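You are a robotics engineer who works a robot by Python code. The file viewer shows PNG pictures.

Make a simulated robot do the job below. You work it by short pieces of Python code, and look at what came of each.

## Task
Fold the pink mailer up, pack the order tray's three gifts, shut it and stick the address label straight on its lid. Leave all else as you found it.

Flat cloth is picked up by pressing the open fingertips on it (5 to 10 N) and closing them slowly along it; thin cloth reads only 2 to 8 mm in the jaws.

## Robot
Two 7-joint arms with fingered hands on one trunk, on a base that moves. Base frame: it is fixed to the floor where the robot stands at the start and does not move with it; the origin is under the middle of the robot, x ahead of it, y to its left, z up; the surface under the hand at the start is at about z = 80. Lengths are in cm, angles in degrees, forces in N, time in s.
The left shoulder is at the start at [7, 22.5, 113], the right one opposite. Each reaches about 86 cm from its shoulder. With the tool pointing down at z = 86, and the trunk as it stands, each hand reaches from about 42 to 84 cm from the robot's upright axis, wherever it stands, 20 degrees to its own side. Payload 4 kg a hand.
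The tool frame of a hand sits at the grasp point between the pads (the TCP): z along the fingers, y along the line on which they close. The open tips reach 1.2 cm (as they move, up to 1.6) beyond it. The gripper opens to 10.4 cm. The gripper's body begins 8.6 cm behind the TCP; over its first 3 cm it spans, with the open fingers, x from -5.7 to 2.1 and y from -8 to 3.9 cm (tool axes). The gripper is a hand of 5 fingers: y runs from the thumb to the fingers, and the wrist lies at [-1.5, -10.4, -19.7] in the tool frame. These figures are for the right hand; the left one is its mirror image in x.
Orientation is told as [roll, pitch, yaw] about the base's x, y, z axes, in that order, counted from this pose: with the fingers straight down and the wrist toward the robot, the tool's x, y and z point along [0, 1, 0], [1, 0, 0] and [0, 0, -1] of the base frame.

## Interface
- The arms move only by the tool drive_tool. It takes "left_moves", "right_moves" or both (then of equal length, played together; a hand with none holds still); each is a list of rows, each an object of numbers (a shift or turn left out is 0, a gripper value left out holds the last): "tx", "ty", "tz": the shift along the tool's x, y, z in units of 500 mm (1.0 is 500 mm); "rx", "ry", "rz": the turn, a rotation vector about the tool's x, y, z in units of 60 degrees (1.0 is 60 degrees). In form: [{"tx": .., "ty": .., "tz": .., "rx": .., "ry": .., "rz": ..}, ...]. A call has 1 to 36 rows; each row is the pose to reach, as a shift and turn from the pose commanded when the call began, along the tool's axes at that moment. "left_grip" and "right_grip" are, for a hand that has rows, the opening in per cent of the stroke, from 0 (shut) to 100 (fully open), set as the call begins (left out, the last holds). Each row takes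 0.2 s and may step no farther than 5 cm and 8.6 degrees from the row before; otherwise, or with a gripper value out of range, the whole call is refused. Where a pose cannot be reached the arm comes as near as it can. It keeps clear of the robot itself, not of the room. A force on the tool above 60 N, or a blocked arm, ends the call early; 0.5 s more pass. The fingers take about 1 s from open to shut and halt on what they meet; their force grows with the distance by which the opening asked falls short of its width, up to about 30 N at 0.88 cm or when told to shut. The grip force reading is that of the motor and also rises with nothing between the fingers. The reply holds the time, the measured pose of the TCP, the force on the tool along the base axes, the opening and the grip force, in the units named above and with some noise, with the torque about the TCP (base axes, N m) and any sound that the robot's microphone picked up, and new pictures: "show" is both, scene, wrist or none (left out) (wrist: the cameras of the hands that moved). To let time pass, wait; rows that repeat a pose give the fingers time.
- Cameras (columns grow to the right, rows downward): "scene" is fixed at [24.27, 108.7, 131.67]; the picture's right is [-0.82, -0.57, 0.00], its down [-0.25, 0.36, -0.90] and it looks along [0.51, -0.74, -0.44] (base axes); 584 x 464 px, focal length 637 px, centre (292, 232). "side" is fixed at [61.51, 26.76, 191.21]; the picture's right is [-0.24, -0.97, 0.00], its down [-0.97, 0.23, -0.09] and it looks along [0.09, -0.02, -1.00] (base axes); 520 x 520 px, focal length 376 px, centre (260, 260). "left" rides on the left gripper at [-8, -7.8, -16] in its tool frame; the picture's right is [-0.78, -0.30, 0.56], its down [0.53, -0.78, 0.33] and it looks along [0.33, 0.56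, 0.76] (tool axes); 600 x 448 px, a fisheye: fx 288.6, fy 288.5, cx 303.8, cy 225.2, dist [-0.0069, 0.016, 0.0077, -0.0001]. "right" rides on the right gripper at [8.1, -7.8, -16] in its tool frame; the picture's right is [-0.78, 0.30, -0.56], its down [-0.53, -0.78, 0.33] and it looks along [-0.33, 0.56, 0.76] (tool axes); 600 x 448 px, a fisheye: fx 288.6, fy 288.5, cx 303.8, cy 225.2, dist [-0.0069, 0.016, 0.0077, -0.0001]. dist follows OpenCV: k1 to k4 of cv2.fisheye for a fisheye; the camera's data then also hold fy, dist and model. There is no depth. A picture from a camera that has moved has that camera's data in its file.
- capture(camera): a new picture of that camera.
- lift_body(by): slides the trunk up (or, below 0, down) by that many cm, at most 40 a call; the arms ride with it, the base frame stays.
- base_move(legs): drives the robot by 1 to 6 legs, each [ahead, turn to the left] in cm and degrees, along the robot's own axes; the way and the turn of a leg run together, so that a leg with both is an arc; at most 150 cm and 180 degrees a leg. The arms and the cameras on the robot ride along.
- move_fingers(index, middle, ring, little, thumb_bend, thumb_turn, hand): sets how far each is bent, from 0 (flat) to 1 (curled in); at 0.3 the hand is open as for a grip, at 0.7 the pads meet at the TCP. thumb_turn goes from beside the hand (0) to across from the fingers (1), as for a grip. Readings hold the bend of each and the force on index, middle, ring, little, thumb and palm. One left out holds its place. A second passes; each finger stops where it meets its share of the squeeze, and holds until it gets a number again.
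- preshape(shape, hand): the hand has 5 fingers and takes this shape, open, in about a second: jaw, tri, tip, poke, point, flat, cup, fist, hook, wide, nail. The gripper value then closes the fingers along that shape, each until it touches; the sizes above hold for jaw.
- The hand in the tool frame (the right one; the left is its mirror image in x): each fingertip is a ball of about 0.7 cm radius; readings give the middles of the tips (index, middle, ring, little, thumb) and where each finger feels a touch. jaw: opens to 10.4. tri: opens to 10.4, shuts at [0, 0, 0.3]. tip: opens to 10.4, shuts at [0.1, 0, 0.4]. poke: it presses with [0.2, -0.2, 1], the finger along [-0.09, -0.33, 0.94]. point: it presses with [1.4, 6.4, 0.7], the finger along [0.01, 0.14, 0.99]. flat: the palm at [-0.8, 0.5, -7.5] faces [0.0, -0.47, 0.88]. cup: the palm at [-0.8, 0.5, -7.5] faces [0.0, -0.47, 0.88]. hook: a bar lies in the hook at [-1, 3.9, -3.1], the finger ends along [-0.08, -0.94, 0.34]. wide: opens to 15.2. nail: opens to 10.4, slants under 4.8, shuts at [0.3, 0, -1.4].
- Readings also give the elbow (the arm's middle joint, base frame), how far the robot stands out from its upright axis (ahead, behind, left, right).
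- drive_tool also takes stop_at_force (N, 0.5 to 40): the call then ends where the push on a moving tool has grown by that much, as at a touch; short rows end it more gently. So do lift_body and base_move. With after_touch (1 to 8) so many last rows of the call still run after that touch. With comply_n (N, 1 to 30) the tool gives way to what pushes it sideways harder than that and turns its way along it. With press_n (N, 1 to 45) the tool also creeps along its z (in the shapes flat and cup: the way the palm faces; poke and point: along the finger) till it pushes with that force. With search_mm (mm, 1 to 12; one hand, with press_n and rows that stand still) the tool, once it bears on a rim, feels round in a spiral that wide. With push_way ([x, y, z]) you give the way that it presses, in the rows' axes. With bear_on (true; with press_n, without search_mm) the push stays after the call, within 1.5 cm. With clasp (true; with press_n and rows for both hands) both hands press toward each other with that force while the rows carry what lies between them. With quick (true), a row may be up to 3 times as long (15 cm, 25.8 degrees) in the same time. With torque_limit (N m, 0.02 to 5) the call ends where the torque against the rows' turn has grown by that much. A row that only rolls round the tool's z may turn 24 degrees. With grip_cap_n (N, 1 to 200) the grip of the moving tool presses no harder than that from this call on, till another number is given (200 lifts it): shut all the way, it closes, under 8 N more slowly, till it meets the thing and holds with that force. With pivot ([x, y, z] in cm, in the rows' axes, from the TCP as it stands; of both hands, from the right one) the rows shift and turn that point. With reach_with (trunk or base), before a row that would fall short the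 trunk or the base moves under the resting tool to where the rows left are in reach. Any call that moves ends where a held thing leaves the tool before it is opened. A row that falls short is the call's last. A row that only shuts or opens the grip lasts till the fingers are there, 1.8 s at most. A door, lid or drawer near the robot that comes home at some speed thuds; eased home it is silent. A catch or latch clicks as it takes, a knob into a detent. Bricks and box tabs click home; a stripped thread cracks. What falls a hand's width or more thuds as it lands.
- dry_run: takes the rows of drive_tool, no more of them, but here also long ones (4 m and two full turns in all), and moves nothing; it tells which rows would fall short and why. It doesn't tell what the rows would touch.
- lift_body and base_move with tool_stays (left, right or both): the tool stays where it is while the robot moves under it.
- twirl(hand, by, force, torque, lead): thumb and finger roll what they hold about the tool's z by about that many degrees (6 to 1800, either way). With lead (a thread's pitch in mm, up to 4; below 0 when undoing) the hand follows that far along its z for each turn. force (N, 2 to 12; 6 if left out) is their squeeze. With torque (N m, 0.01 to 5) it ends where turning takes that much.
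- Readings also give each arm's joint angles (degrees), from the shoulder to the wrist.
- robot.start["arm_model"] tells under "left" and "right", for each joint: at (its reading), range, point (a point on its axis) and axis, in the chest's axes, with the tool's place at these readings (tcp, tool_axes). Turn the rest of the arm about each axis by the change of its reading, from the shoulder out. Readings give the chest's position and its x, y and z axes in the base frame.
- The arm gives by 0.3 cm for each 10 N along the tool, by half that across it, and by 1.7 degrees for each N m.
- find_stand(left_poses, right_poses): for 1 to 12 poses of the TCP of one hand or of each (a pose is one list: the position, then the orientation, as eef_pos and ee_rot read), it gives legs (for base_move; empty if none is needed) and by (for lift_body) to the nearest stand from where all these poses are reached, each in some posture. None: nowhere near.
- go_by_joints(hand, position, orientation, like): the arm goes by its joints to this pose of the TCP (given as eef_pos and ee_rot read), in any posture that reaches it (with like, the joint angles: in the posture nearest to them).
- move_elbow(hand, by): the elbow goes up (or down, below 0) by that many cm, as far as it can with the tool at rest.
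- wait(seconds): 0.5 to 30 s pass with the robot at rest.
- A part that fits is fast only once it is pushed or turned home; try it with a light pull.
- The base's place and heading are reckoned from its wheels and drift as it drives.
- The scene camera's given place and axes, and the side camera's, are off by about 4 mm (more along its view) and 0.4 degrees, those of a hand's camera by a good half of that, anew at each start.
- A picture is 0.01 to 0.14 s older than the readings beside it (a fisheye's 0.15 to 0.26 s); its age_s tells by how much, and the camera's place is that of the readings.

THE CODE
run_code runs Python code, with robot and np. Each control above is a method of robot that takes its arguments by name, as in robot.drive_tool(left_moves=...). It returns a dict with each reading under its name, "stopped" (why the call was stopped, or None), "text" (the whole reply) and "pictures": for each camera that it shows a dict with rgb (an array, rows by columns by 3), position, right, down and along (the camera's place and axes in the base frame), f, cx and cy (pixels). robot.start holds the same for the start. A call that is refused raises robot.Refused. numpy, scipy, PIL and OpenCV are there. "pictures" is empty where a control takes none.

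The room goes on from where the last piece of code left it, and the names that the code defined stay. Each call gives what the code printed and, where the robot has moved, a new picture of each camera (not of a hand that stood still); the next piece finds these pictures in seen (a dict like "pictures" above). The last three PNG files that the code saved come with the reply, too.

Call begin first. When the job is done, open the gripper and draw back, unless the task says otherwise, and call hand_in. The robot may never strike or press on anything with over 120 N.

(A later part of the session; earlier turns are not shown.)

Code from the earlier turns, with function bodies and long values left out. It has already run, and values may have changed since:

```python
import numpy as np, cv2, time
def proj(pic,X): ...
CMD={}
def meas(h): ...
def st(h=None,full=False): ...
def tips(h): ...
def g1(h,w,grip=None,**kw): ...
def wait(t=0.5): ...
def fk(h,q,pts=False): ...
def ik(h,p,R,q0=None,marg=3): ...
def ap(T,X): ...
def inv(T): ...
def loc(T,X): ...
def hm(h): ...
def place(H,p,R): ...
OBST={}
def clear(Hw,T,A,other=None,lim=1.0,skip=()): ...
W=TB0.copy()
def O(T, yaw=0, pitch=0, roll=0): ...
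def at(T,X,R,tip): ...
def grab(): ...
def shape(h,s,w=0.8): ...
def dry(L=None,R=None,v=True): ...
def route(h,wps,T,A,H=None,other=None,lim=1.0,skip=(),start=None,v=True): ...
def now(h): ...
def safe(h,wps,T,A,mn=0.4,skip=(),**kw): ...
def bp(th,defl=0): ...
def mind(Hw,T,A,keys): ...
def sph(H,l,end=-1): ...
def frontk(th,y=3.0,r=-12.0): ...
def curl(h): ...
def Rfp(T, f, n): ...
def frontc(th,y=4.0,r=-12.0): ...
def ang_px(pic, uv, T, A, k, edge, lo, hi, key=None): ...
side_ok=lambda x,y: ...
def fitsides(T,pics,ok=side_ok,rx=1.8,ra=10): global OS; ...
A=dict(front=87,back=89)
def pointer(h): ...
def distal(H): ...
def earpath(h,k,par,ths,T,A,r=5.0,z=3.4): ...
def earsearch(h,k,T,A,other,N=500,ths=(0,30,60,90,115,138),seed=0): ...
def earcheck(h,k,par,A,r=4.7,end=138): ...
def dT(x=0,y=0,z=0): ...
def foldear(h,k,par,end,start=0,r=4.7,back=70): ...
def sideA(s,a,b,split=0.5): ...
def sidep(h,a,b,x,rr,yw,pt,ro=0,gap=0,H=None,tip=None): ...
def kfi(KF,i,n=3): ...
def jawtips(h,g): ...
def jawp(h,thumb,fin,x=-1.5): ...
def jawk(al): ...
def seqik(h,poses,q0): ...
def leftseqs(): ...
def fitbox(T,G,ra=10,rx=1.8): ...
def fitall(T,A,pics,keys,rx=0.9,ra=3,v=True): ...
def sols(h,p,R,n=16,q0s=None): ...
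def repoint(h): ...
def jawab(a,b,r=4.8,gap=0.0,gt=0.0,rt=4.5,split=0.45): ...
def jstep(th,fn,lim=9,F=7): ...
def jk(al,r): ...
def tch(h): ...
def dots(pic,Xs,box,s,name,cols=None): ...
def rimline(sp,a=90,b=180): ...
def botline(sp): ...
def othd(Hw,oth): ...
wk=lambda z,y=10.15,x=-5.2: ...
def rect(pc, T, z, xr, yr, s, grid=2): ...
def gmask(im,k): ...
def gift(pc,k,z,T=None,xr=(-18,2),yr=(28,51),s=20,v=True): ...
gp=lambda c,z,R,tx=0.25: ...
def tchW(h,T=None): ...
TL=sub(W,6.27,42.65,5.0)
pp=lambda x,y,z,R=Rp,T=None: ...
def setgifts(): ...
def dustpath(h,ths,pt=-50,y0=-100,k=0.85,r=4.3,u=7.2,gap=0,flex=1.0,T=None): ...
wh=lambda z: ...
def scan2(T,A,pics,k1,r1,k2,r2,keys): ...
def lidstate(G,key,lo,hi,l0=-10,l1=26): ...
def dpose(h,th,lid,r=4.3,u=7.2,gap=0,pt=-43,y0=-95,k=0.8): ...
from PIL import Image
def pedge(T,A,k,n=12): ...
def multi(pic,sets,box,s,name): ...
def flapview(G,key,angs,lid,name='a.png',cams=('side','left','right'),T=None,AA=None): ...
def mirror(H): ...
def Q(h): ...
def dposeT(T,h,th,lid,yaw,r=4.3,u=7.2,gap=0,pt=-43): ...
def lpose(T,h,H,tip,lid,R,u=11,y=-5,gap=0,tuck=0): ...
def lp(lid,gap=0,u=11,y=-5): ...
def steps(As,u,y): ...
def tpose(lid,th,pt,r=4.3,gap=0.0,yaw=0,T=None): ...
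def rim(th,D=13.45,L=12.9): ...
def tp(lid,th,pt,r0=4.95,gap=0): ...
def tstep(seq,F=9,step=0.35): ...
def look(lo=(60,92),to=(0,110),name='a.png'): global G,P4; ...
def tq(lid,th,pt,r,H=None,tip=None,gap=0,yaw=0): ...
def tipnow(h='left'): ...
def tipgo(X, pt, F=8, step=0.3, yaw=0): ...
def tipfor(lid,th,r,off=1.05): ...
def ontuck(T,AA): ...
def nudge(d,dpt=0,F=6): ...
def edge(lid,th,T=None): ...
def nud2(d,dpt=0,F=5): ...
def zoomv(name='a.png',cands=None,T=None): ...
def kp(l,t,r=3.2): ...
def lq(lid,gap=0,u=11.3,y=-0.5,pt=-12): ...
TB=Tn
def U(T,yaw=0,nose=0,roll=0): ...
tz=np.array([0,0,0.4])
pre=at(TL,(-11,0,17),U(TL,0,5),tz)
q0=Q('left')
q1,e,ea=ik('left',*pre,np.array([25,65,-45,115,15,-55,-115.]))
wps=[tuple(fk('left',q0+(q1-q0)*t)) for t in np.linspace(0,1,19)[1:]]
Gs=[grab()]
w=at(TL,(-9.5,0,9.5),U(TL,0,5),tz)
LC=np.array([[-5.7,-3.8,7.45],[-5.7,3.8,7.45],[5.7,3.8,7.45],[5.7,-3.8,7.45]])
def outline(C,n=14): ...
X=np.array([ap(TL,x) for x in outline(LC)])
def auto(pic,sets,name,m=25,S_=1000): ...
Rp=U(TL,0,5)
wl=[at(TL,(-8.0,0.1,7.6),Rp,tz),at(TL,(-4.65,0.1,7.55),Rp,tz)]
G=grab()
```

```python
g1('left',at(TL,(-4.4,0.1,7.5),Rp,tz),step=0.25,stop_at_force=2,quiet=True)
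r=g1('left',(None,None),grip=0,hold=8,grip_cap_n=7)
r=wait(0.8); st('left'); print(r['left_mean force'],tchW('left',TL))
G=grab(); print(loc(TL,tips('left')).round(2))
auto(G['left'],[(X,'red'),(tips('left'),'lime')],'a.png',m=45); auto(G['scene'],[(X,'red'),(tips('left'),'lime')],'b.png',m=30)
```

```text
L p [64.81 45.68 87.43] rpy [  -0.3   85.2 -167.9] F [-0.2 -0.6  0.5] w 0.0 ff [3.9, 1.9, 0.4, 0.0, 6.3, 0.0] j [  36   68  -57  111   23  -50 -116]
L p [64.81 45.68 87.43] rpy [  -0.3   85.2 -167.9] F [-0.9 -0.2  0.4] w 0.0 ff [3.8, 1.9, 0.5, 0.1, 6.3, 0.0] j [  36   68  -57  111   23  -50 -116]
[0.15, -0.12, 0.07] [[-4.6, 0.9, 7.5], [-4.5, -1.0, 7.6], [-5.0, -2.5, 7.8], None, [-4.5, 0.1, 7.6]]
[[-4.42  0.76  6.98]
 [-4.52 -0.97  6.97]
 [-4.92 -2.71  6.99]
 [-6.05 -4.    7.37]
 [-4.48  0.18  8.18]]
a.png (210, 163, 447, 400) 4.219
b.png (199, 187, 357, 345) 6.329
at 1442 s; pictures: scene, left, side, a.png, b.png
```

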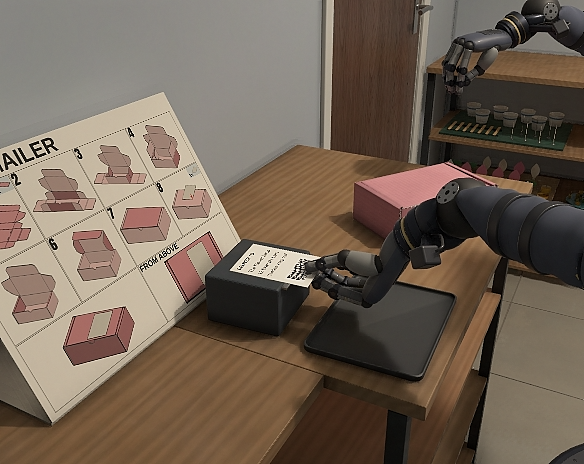

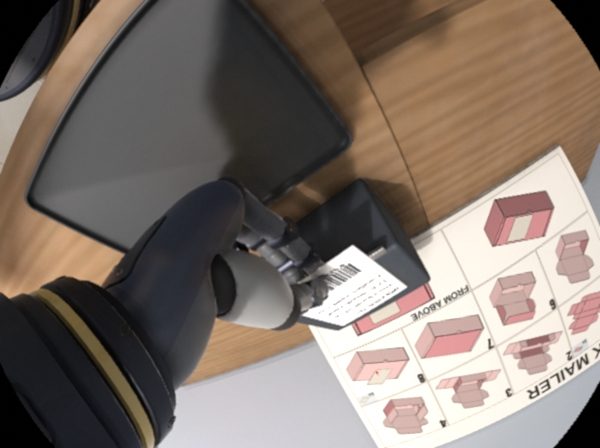

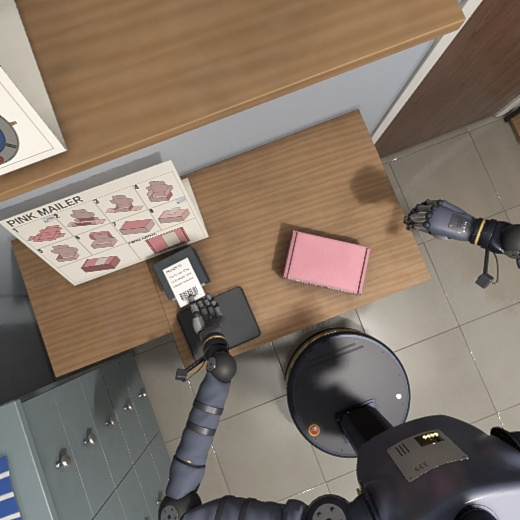

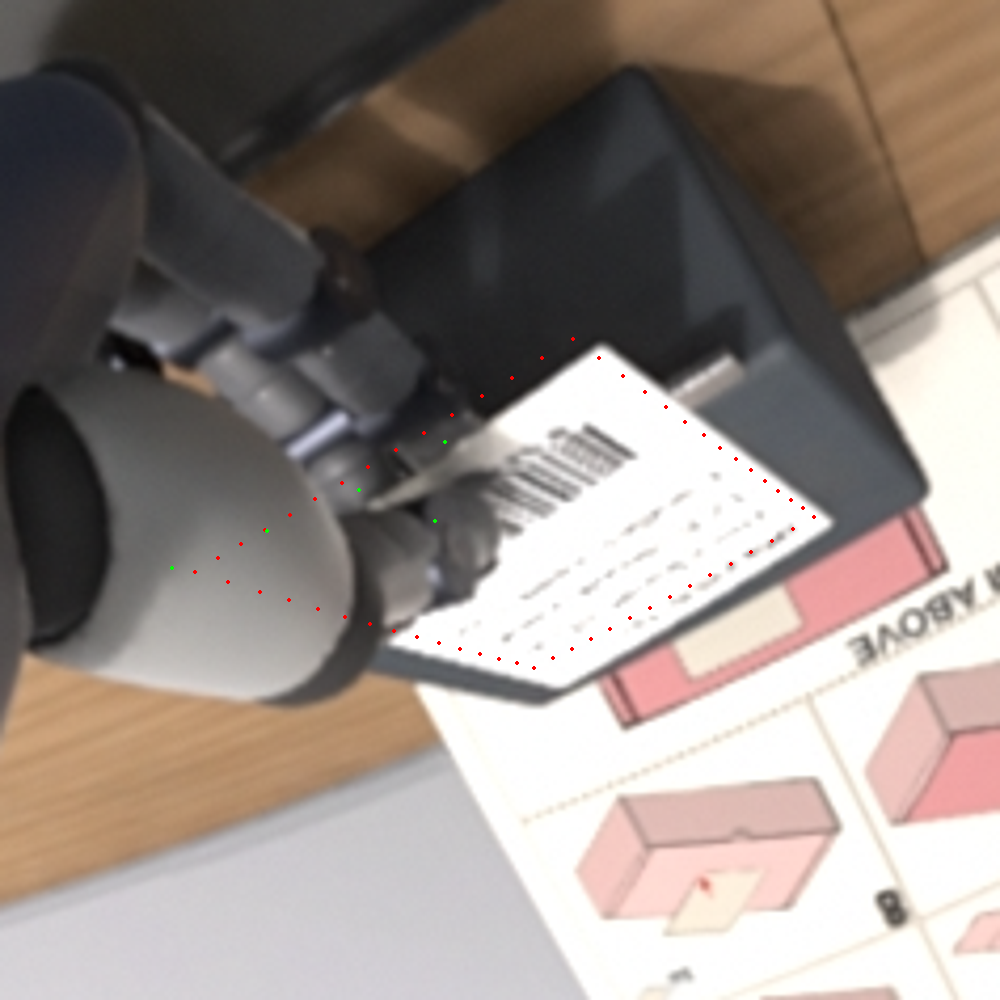

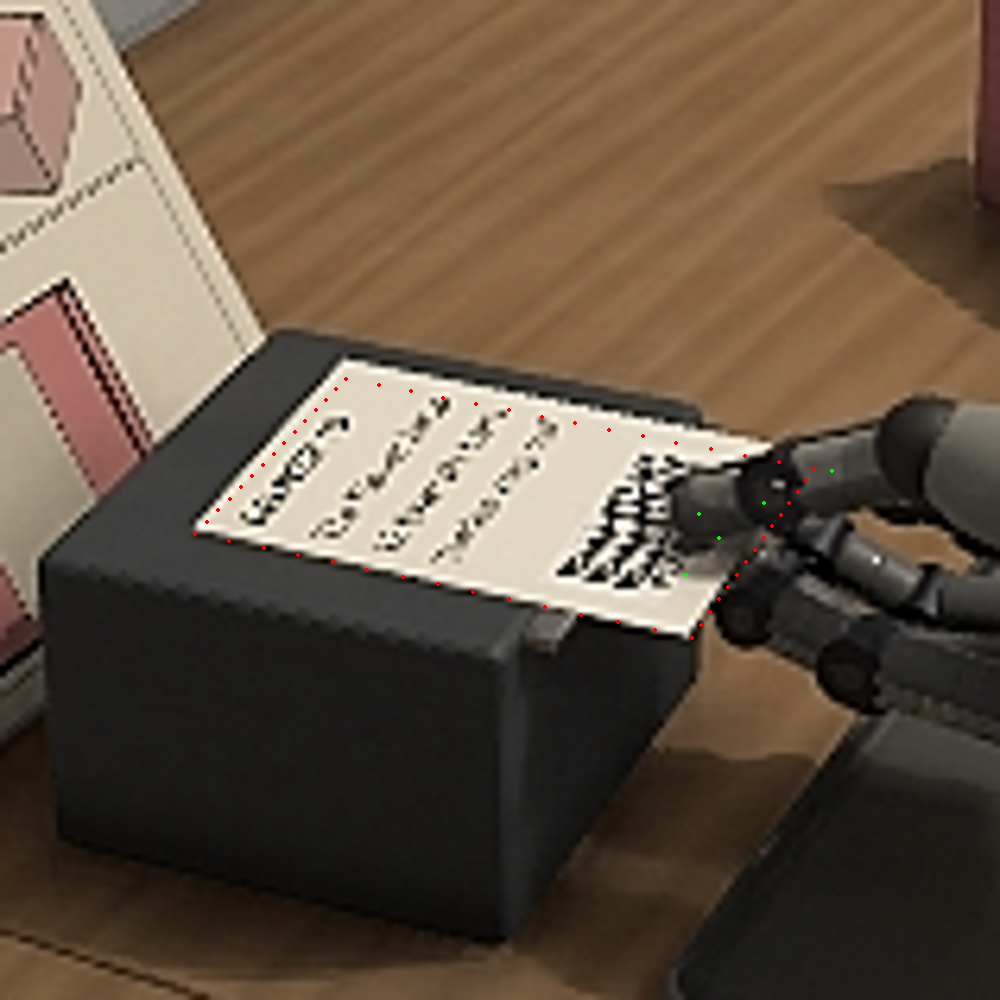

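```python
p,R=CMD['left']
g1('left',(p+[0,0,1.0],R),step=0.2,stop_at_force=3,hold=1)
g1('left',(p+[0,0,3.5]+TL[:3,:3]@[-1,0,0],R),step=0.4,stop_at_force=3,hold=2)
G=grab()
auto(G['left'],[(X,'red'),(tips('left'),'lime')],'a.png',m=55); auto(G['scene'],[(X,'red'),(tips('left'),'lime')],'b.png',m=45)
```

```text
L p [64.91 45.65 88.51] rpy [  -0.3   85.1 -167.9] F [-0.4  0.1 -1. ] w 0.0 ff [3.9, 1.9, 0.4, 0.1, 6.1, 0.1] j [  37   68  -57  112   25  -51 -117]
L p [63.72 45.45 91.02] rpy [  -0.5   85.1 -167.5] F [ 0.6  0.1 -0.1] w 0.0 ff [4.1, 1.8, 0.4, 0.0, 6.1, 0.0] j [  38   71  -56  116   27  -54 -116]
a.png (202, 130, 445, 373) 4.115
b.png (184, 172, 372, 360) 5.319
at 1446 s; pictures: scene, left, side, a.png, b.png
```

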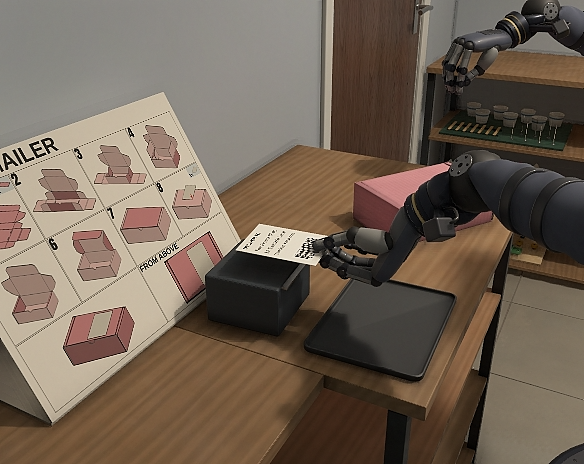

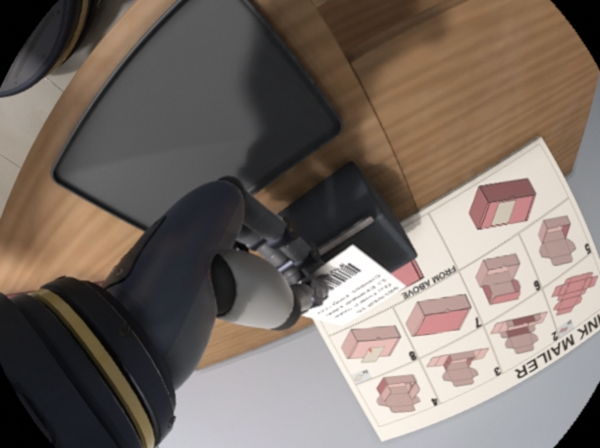

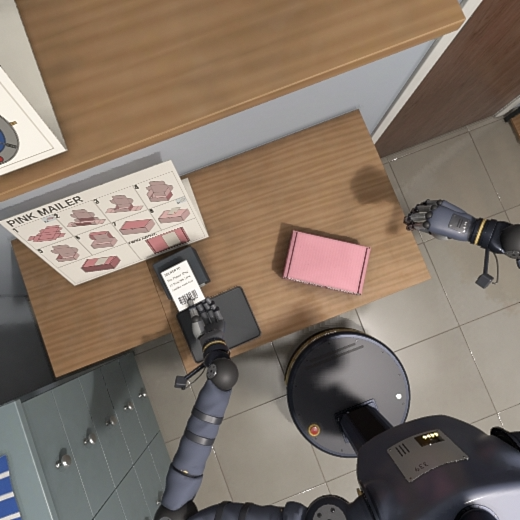

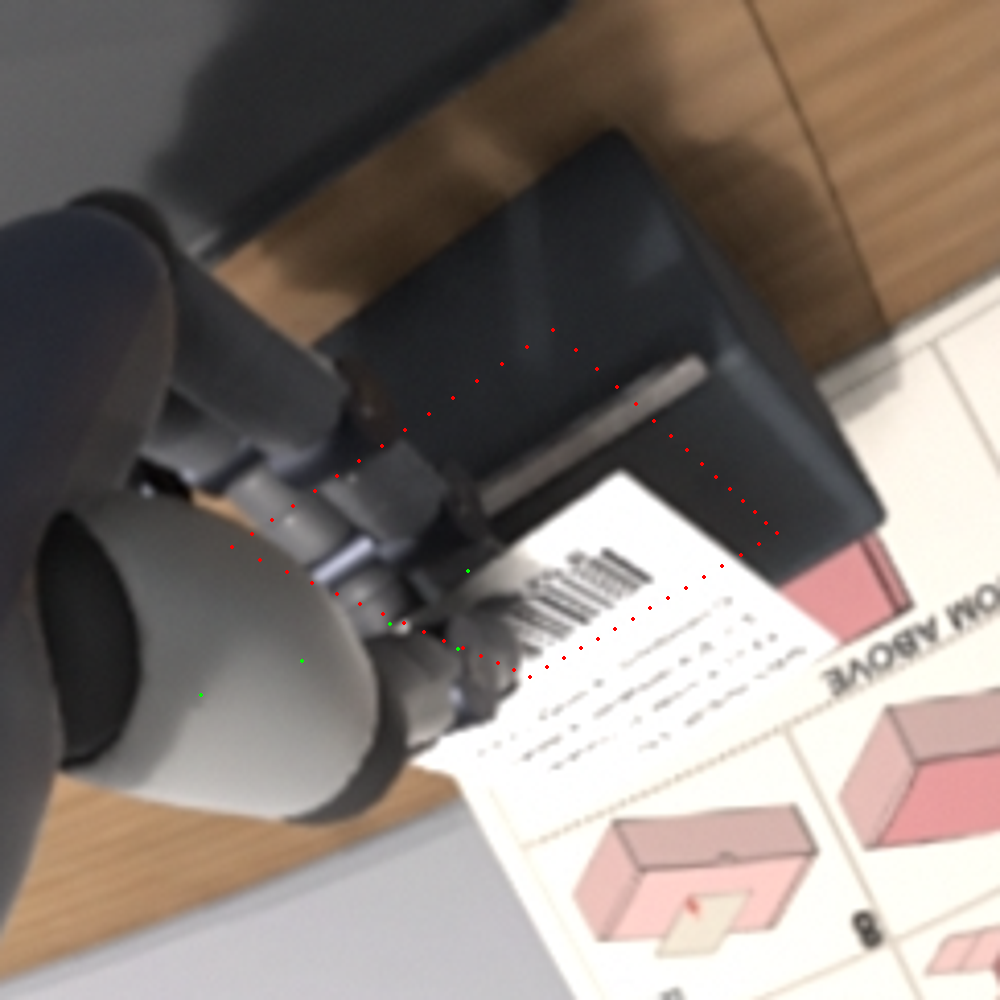

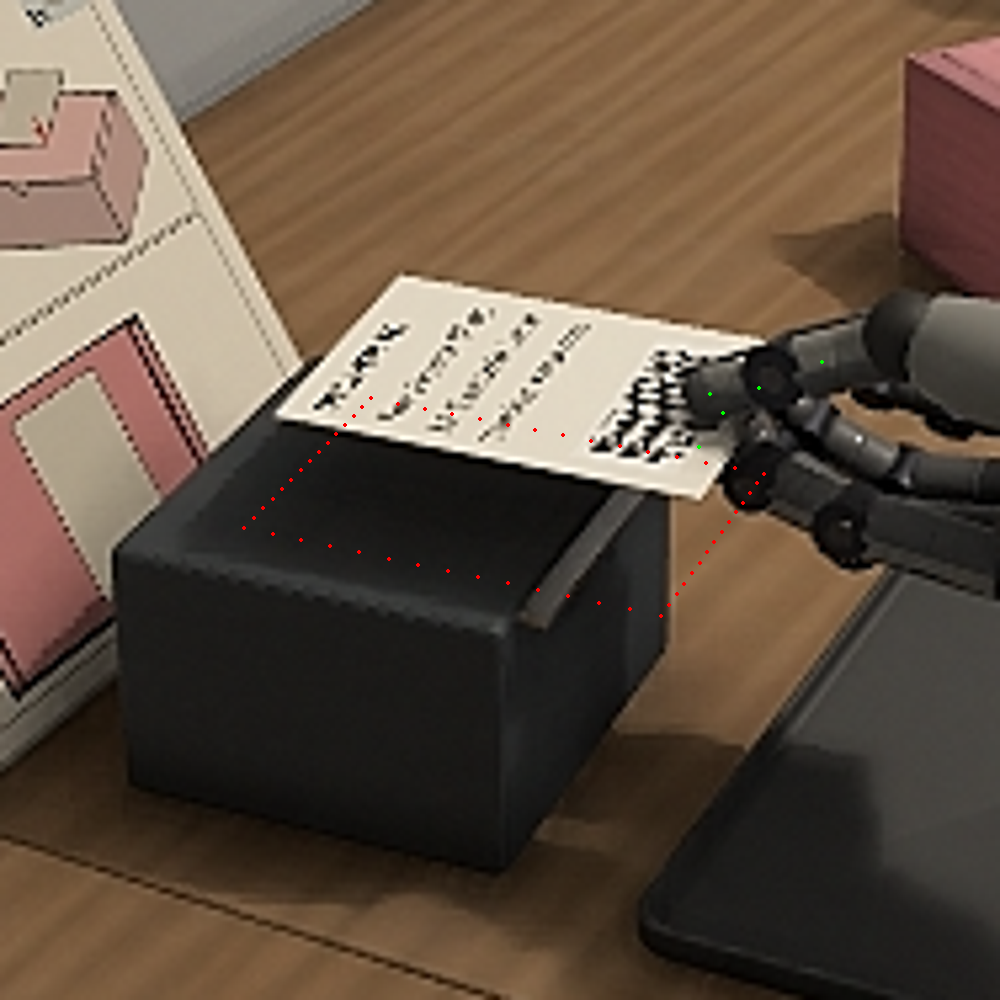

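```python
OBST.pop('label',None)
p,R=CMD['left']
wl=[(p+[-2,0,5],R),at(W,(-6,26,16.5),U(W,-12,5),tz),at(TB,(-4.4,-1.9,14),U(TB,0,5),tz)]
safe('left',wl,TB,A,step=1.6,ang=3.5,hold=2)
shape('right','poke')
HkR=hm('right'); tkR=meas('right')[1].T@(tips('right')[0]-meas('right')[0]); print(tkR)
Rr=O(TB,95,-15,0)
safe('right',[at(TB,(7,-10,17),Rr,tkR)],TB,A,step=2,ang=5)
G=grab()
Image.fromarray(G['right']['rgb']).resize((1500,1120),Image.BICUBIC).save('a.png')
Image.fromarray(G['left']['rgb']).resize((1500,1120),Image.BICUBIC).save('b.png')
```

```text
route l {}
L p [60.42  7.34 94.2 ] rpy [ -0.7  85.  152.9] F [ 0.  -0.3 -0.4] w 0.0 ff [3.9, 1.8, 0.2, 0.0, 6.0, 0.0] j [  49   33  -70  128   24  -75 -130]
[0.28 0.09 0.22]
  route r {}
R p [67.61 -5.28 97.15] rpy [ -0.3 -14.8  68.6] F [0.6 0.5 1. ] w 0.0 ff [0.1, 0.0, 0.0, 0.0, 0.0, 0.0] j [ 47  43 -36 104  81 -66 -21]
at 1456 s; pictures: scene, right, left, side, a.png, b.png
```

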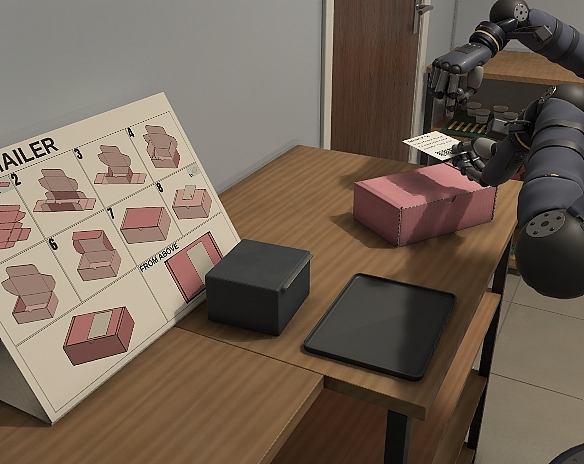

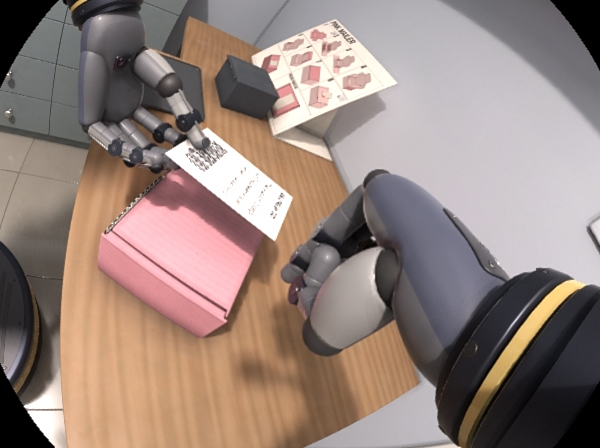

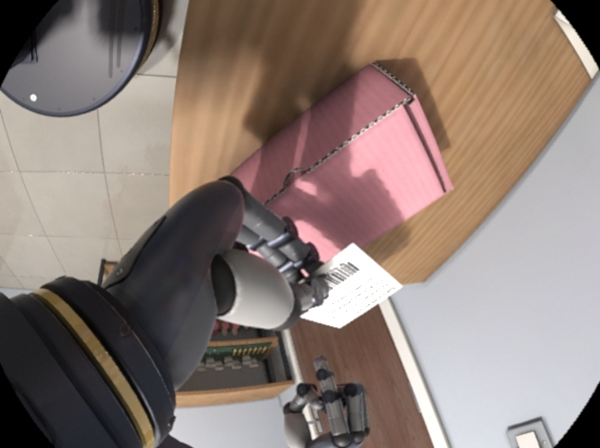

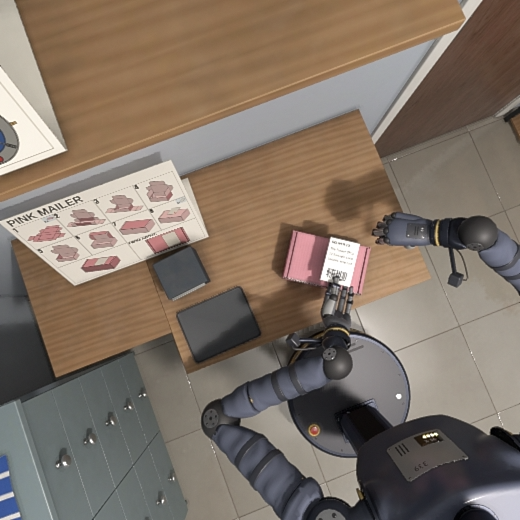

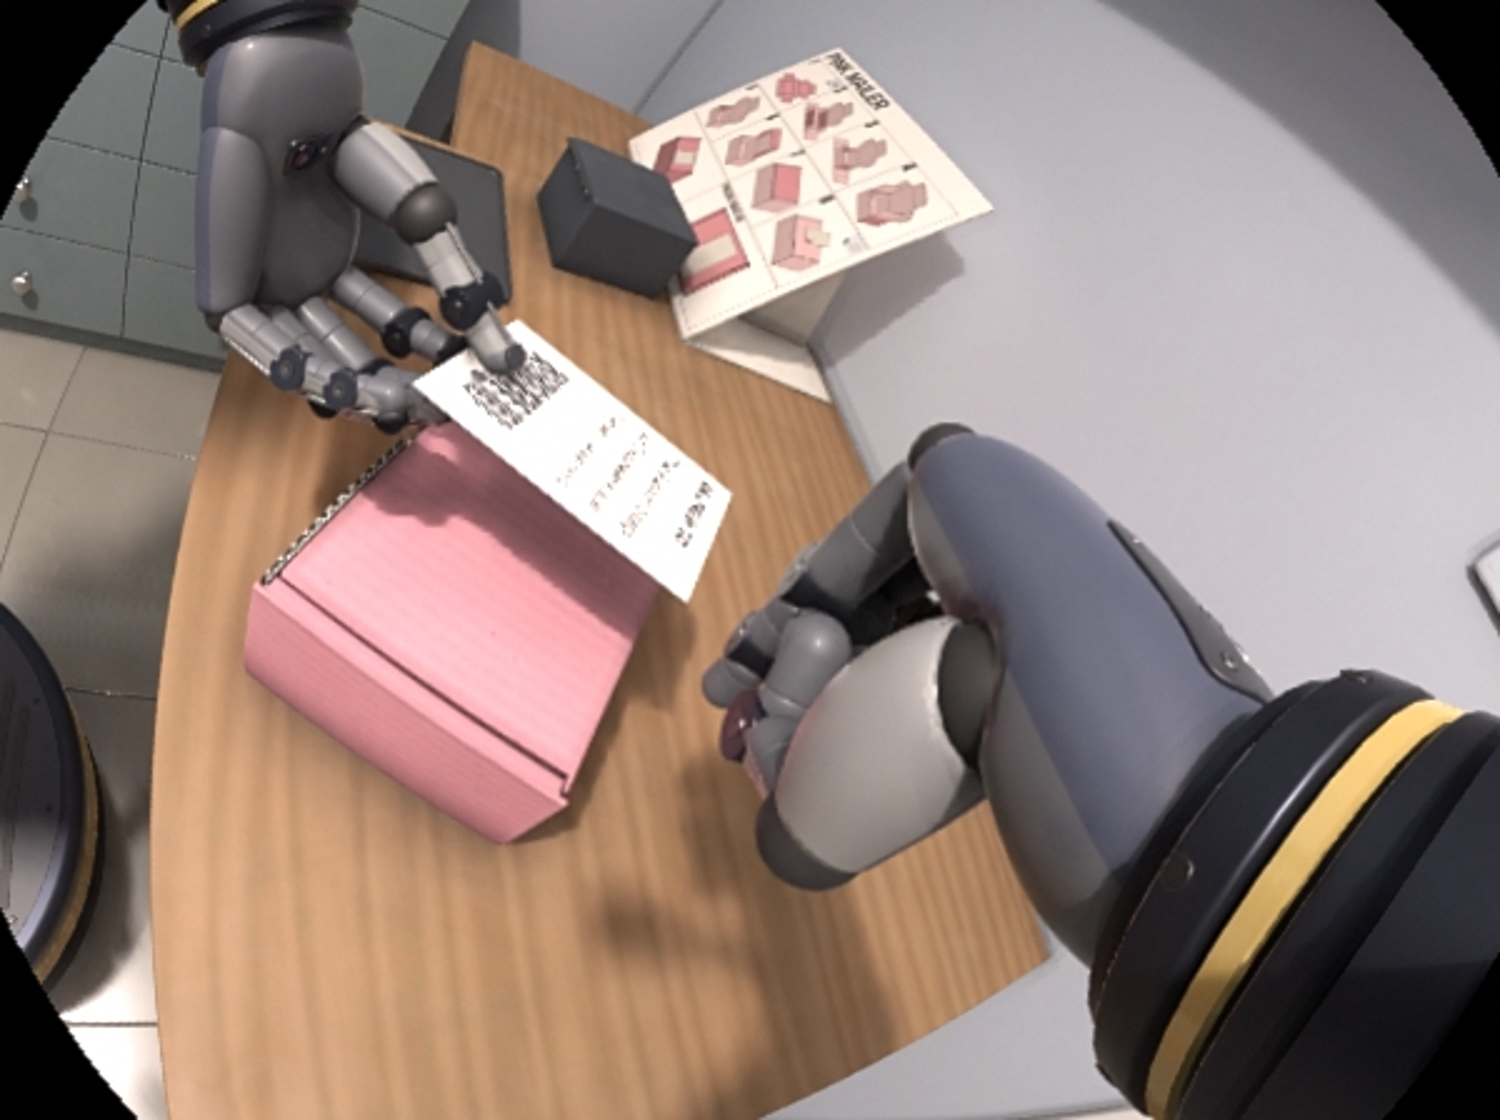

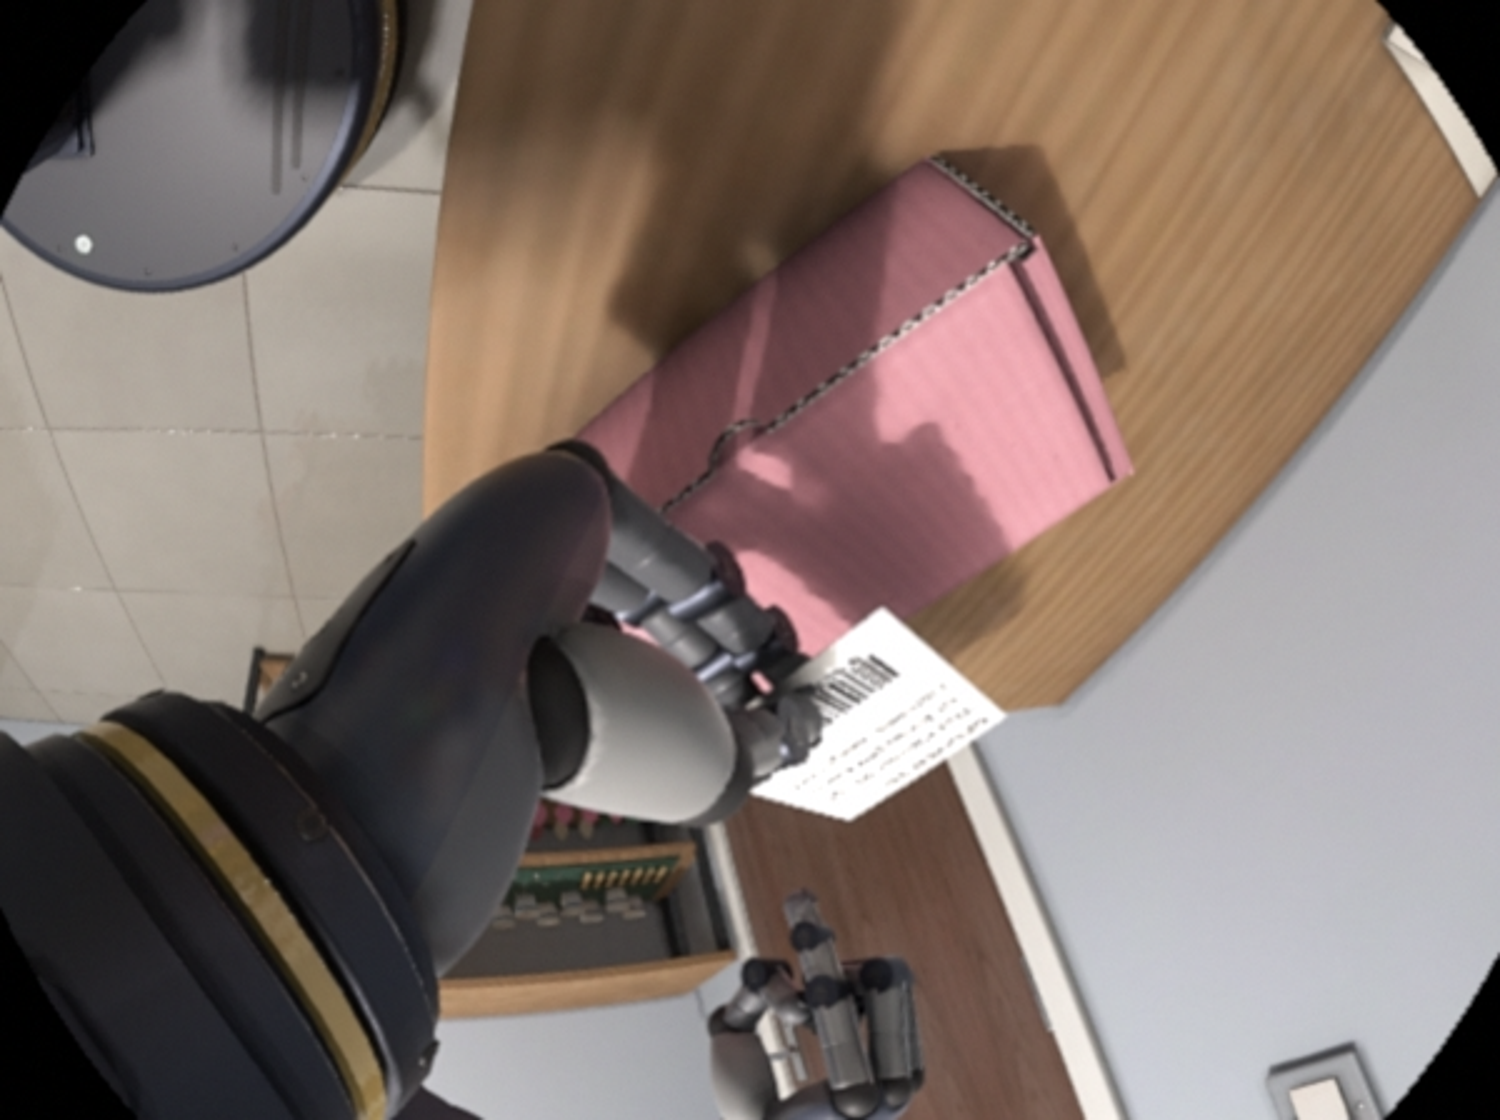

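```python
from scipy.optimize import least_squares
from scipy.ndimage import map_coordinates
from scipy.spatial.transform import Rotation as Rot
LL,LW=5.7,3.8
def labpts(n=16,LL=5.7,LW=3.8):
    C=np.array([[-LL,-LW,0],[-LL,LW,0],[LL,LW,0],[LL,-LW,0]]); P=[];D=[];N=[]
    for a,b in zip(C,np.roll(C,-1,0)):
        d=(b-a)/np.linalg.norm(b-a); nn=np.array([-d[1],d[0],0])
        for t in np.linspace(0.08,0.92,n): P.append(a+(b-a)*t); D.append(d); N.append(nn if nn@(a+b)>0 else -nn)
    return np.array(P),np.array(D),np.array(N)
def pj(pic,X): return np.array([np.ravel(proj(pic,x))[:2] for x in X])
def labT(v):
    T=np.eye(4); T[:3,:3]=Rot.from_euler('xyz',v[3:6],degrees=True).as_matrix(); T[:3,3]=v[:3]; return T
def tf(T,P): return P@T[:3,:3].T+T[:3,3]
def labfit(v0,G,Tc,cams,rngs=(7,3,2),free=range(6),v=True,wts={}):
    P,D,N=labpts(); vv=np.array(v0,float); free=list(free)
    for rg in rngs:
        obs=[]
        for c in cams:
            pic=G[c]; T=Tc[c]@labT(vv); u=pj(pic,tf(T,P)); t=pj(pic,tf(T,P+0.1*D))-u; t/=np.linalg.norm(t,axis=1)[:,None]
            n=np.c_[-t[:,1],t[:,0]]; n*=np.sign(((pj(pic,tf(T,P+0.1*N))-u)*n).sum(1))[:,None]
            im=pic['rgb'][...,1].astype(float); s=np.arange(-rg-2,rg+2.01,0.25)
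            prof=np.array([map_coordinates(im,[u[i,1]+s*n[i,1],u[i,0]+s*n[i,0]],order=1) for i in range(len(u))])
            white=np.percentile(prof,92); g=-(prof[:,4:]-prof[:,:-4]); sm=s[2:-2]
            for i in range(len(u)):
                sc=g[i]*(prof[i,np.clip(np.arange(len(sm))-3,0,None)]>0.85*white)*(np.abs(sm)<=rg); j=sc.argmax()
                if sc[j]>14:
                    k=slice(max(0,j-4),j+5); w=np.clip(g[i,k],0,None); obs.append((c,i,u[i]+n[i]*(w@sm[k]/w.sum()),n[i]))
        def res(x):
            v2=vv.copy(); v2[free]=x; out=[]
            for c in cams:
                ob=[o for o in obs if o[0]==c]
                if not ob: continue
                u=pj(G[c],tf(Tc[c]@labT(v2),P[[o[1] for o in ob]])); out+=[wts.get(c,1)*(a-o[2])@o[3] for a,o in zip(u,ob)]
            return np.array(out)
        r=least_squares(res,vv[free],loss='soft_l1',f_scale=0.5); vv[free]=r.x
    if v: print('  label',cams,vv.round(2),'n',len(obs),'rms',np.sqrt(np.mean(res(r.x)**2)).round(2))
    return vv
CAM=('scene','side','left','right'); KC=('base','front','back','ol','orr','rr','rl','lid')
def boxfits():
    Tn=fitall(TB,A,[G[c] for c in CAM],KC,0.6,2)
    return Tn,{c:fitall(Tn,A,[G[c]],KC,0.6,1.5) for c in CAM}
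def labshow(v,Tc,name='a.png',extra=None):
    ims=[]
    for c in CAM:
        sets=[(tf(Tc[c]@labT(v),labpts(8)[0]),'red'),(tf(Tc[c],outline(np.array([[-6.3,-9.75,7.2],[-6.3,9.75,7.2],[6.7,9.75,7.3],[6.7,-9.75,7.3]]))),'cyan')]
        Uv=pj(G[c],np.r_[sets[0][0],sets[1][0]]); m=(Uv.min(0)+Uv.max(0))/2; r=(Uv.max(0)-Uv.min(0)).max()/2+8
        box=tuple(int(x) for x in (m[0]-r,m[1]-r,m[0]+r,m[1]+r)); ims.append(multi(G[c],sets,box,800/(box[2]-box[0]),None).resize((800,800)))
    o=Image.new('RGB',(1600,1600)); [o.paste(im,(800*(i%2),800*(i//2))) for i,im in enumerate(ims)]; o.save(name)
Tn,Tc=boxfits()
v0=[0.2,-2.0,14.2,-3,0,0]
for c in (('right',),('left',),('scene','side'),CAM): v=labfit(v0,G,Tc,c)
labshow(v,Tc)
```

```text
fitall W [-2.5   3.76] -34.43 score 819 -> 859
  fitall W [-2.83  4.47] -34.76 score 234 -> 273
  fitall W [-2.87  4.01] -33.98 score 217 -> 236
  fitall W [-2.29  3.67] -33.86 score 221 -> 242
  fitall W [-3.26  3.84] -33.64 score 188 -> 291
  label ('right',) [ 0.04 -2.09 14.05 -5.84 -0.14 -1.68] n 57 rms 0.12
  label ('left',) [-0.19 -2.23 14.44 -6.31  0.04 -2.02] n 45 rms 0.15
  label ('scene', 'side') [-0.12 -2.1  14.35 -6.26  0.58 -2.01] n 105 rms 0.28
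  label ('scene', 'side', 'left', 'right') [-0.01 -2.32 14.25 -6.27 -0.55 -1.96] n 205 rms 0.64
at 1456 s; pictures: a.png
```

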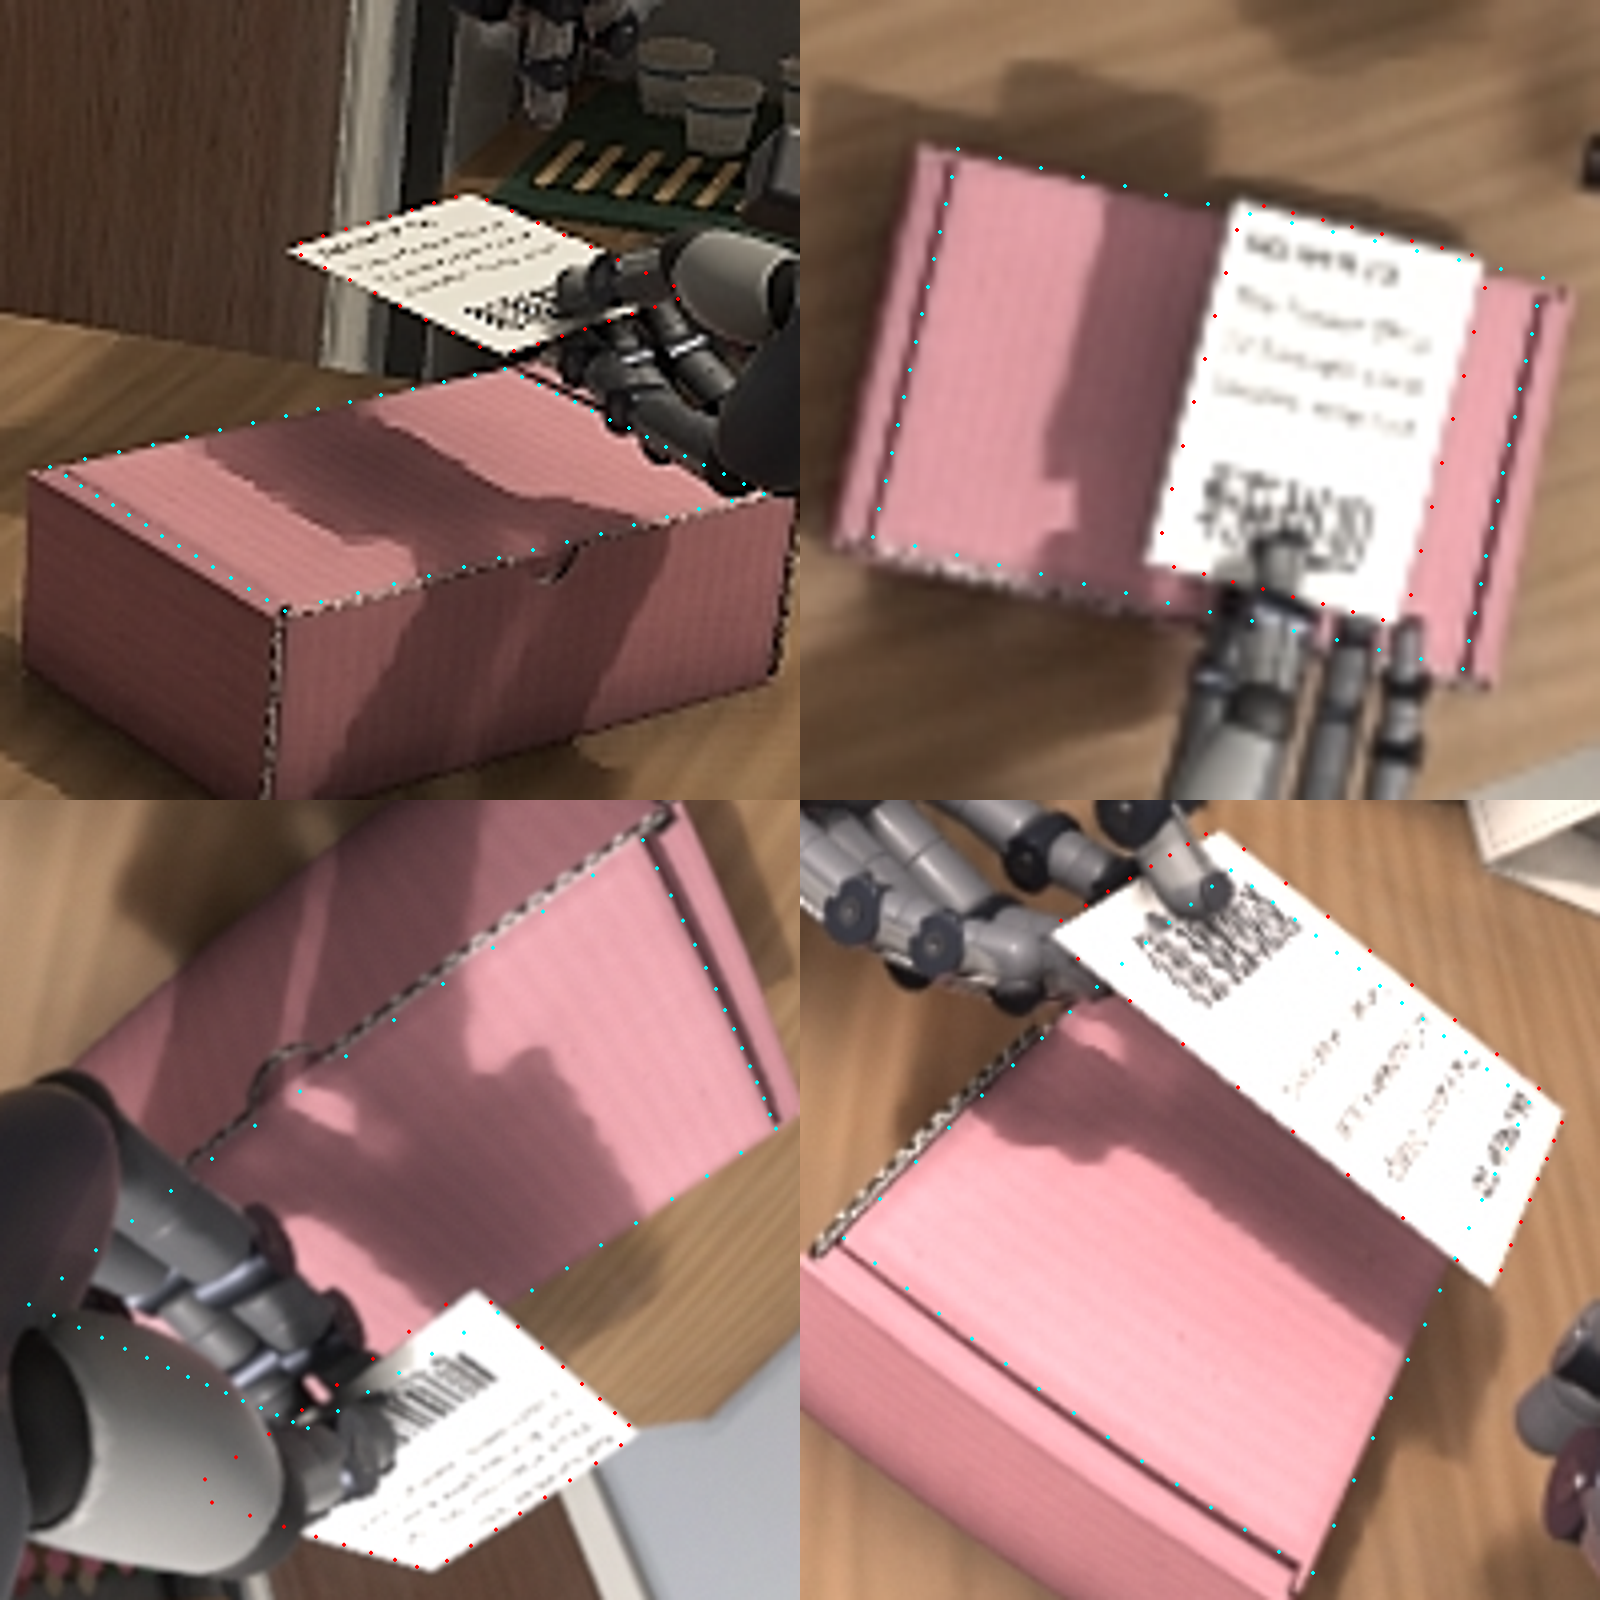

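```python
TB=Tn; setgifts(); B=TB[:3,:3]
vL=np.array([-0.08,-2.13,14.27,-6.1,0.1,-1.9])
def T4(p,R):
    T=np.eye(4); T[:3,:3]=R; T[:3,3]=p; return T
TBL=Tc['left']
ML=inv(T4(*CMD['left']))@TBL@labT(vL)   # label in the commanded tool frame
print(ML.round(2))
XF,YC,ZL=5.75,-1.9,7.3
def labtarget(beta,lift=0,dx=0,dy=0,dyaw=0,droll=0):
    R=Rot.from_euler('xyz',[droll,beta,dyaw],degrees=True).as_matrix()
    return T4(np.array([XF+dx,YC+dy,ZL+lift])-R@[LL,0,0],R)
def toolfor(Tl):
    T=TBL@Tl@inv(ML); return T[:3,3],T[:3,:3]
HL=hm('left')
for b in (14,16,18,20,22):
    w=toolfor(labtarget(b)); print(b,loc(TBL,w[0]).round(1),clear(place(HL,*w),TBL,A,lim=1.5)[:5],seqik('left',[w],Q('left'))[:3])
```

```text
[[ 0.03 -0.99 -0.11 -0.06]
 [-0.09  0.1  -0.99 -0.63]
 [ 1.    0.04 -0.08  5.44]
 [ 0.    0.    0.    1.  ]]
14 [-5.1 -2.1  9.8] [(-0.04, 'front', 'mi2'), (0.23, 'lid', 'mi2'), (0.23, 'tuck', 'mi2'), (0.48, 'front', 'ri2'), (0.82, 'lid', 'ri3')] (np.float64(0.0), np.float64(0.0), array([117,  50,  74,  23, 133,  28,  39]))
16 [-5.  -2.1 10.2] [(0.39, 'front', 'mi2'), (0.61, 'lid', 'mi2'), (0.61, 'tuck', 'mi2'), (0.89, 'front', 'ri2'), (1.19, 'lid', 'ri2')] (np.float64(0.0), np.float64(0.0), array([115,  49,  74,  24, 130,  27,  38]))
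18 [-4.9 -2.1 10.6] [(0.82, 'front', 'mi2'), (1.02, 'lid', 'mi2'), (1.02, 'tuck', 'mi2'), (1.32, 'front', 'ri2')] (np.float64(0.0), np.float64(0.0), array([114,  48,  75,  25, 127,  25,  38]))
20 [-4.8 -2.1 10.9] [(1.24, 'front', 'mi2'), (1.43, 'lid', 'mi2'), (1.43, 'tuck', 'mi2')] (np.float64(0.0), np.float64(0.0), array([113,  47,  76,  26, 125,  23,  37]))
22 [-4.7 -2.1 11.3] [] (np.float64(0.0), np.float64(0.0), array([112,  46,  76,  27, 122,  21,  37]))
at 1456 s; pictures: none, as the robot has not moved
```

```python
wl=[toolfor(labtarget(18,lift=3.5)),toolfor(labtarget(18,lift=1.2))]
safe('left',wl,TBL,A,step=0.7,ang=2.5,hold=3)
g1('right',at(TB,(7.5,-7.5,14),O(TB,95,-15,0),tkR),step=1.2,hold=2)
G=grab(); Tn,Tc=boxfits()
def vof(T): return np.r_[T[:3,3],Rot.from_matrix(T[:3,:3]).as_euler('xyz',degrees=True)]
vt=vof(labtarget(18,lift=1.2)); print('target',vt.round(2))
for c in (('right',),('left',),('scene','side'),CAM): v=labfit(vt,G,Tc,c); print('     far edge',tf(labT(v),np.array([[LL,-LW,0],[LL,LW,0]])).round(2).tolist())
labshow(v,Tc)
```

```text
route l {}
L p [61.07  7.07 91.83] rpy [-15.4  66.4 139.1] F [ 0.5 -1.1  0.2] w 0.0 ff [3.8, 1.0, 0.7, 0.0, 5.3, 0.0] j [  57   25  -71  120   38  -91 -134]
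R p [69.59 -3.55 94.16] rpy [  0.3 -15.2  68. ] F [ 0.2  0.1 -0.6] w 0.0 ff [0.1, 0.0, 0.1, 0.0, 0.1, 0.0] j [ 47  39 -38  98  79 -64 -24]
  fitall W [-2.47  3.73] -33.98 score 955 -> 964
  fitall W [-2.8   4.44] -34.65 score 212 -> 240
  fitall W [-3.03  4.11] -33.75 score 215 -> 241
  fitall W [-2.25  3.64] -34.43 score 251 -> 262
  fitall W [-2.52  3.66] -33.86 score 286 -> 296
target [ 0.33 -1.9  10.26  0.   18.    0.  ]
  label ('right',) [-0.22 -1.96 10.3   0.75 18.29  0.51] n 57 rms 0.1
     far edge [[5.21, -5.71, 8.46], [5.17, 1.89, 8.55]]
  label ('left',) [ 0.2  -1.95 10.63  0.17 17.99  0.76] n 46 rms 0.14
     far edge [[5.66, -5.68, 8.86], [5.57, 1.92, 8.89]]
  label ('scene', 'side') [ 0.58 -1.9  10.34 -0.68 17.99  0.06] n 102 rms 0.35
     far edge [[6.02, -5.69, 8.62], [5.99, 1.91, 8.54]]
  label ('scene', 'side', 'left', 'right') [-0.14 -2.08 10.52 -0.48 17.22  0.47] n 196 rms 1.31
     far edge [[5.34, -5.84, 8.86], [5.26, 1.76, 8.8]]
at 1460 s; pictures: scene, right, left, side, a.png
```

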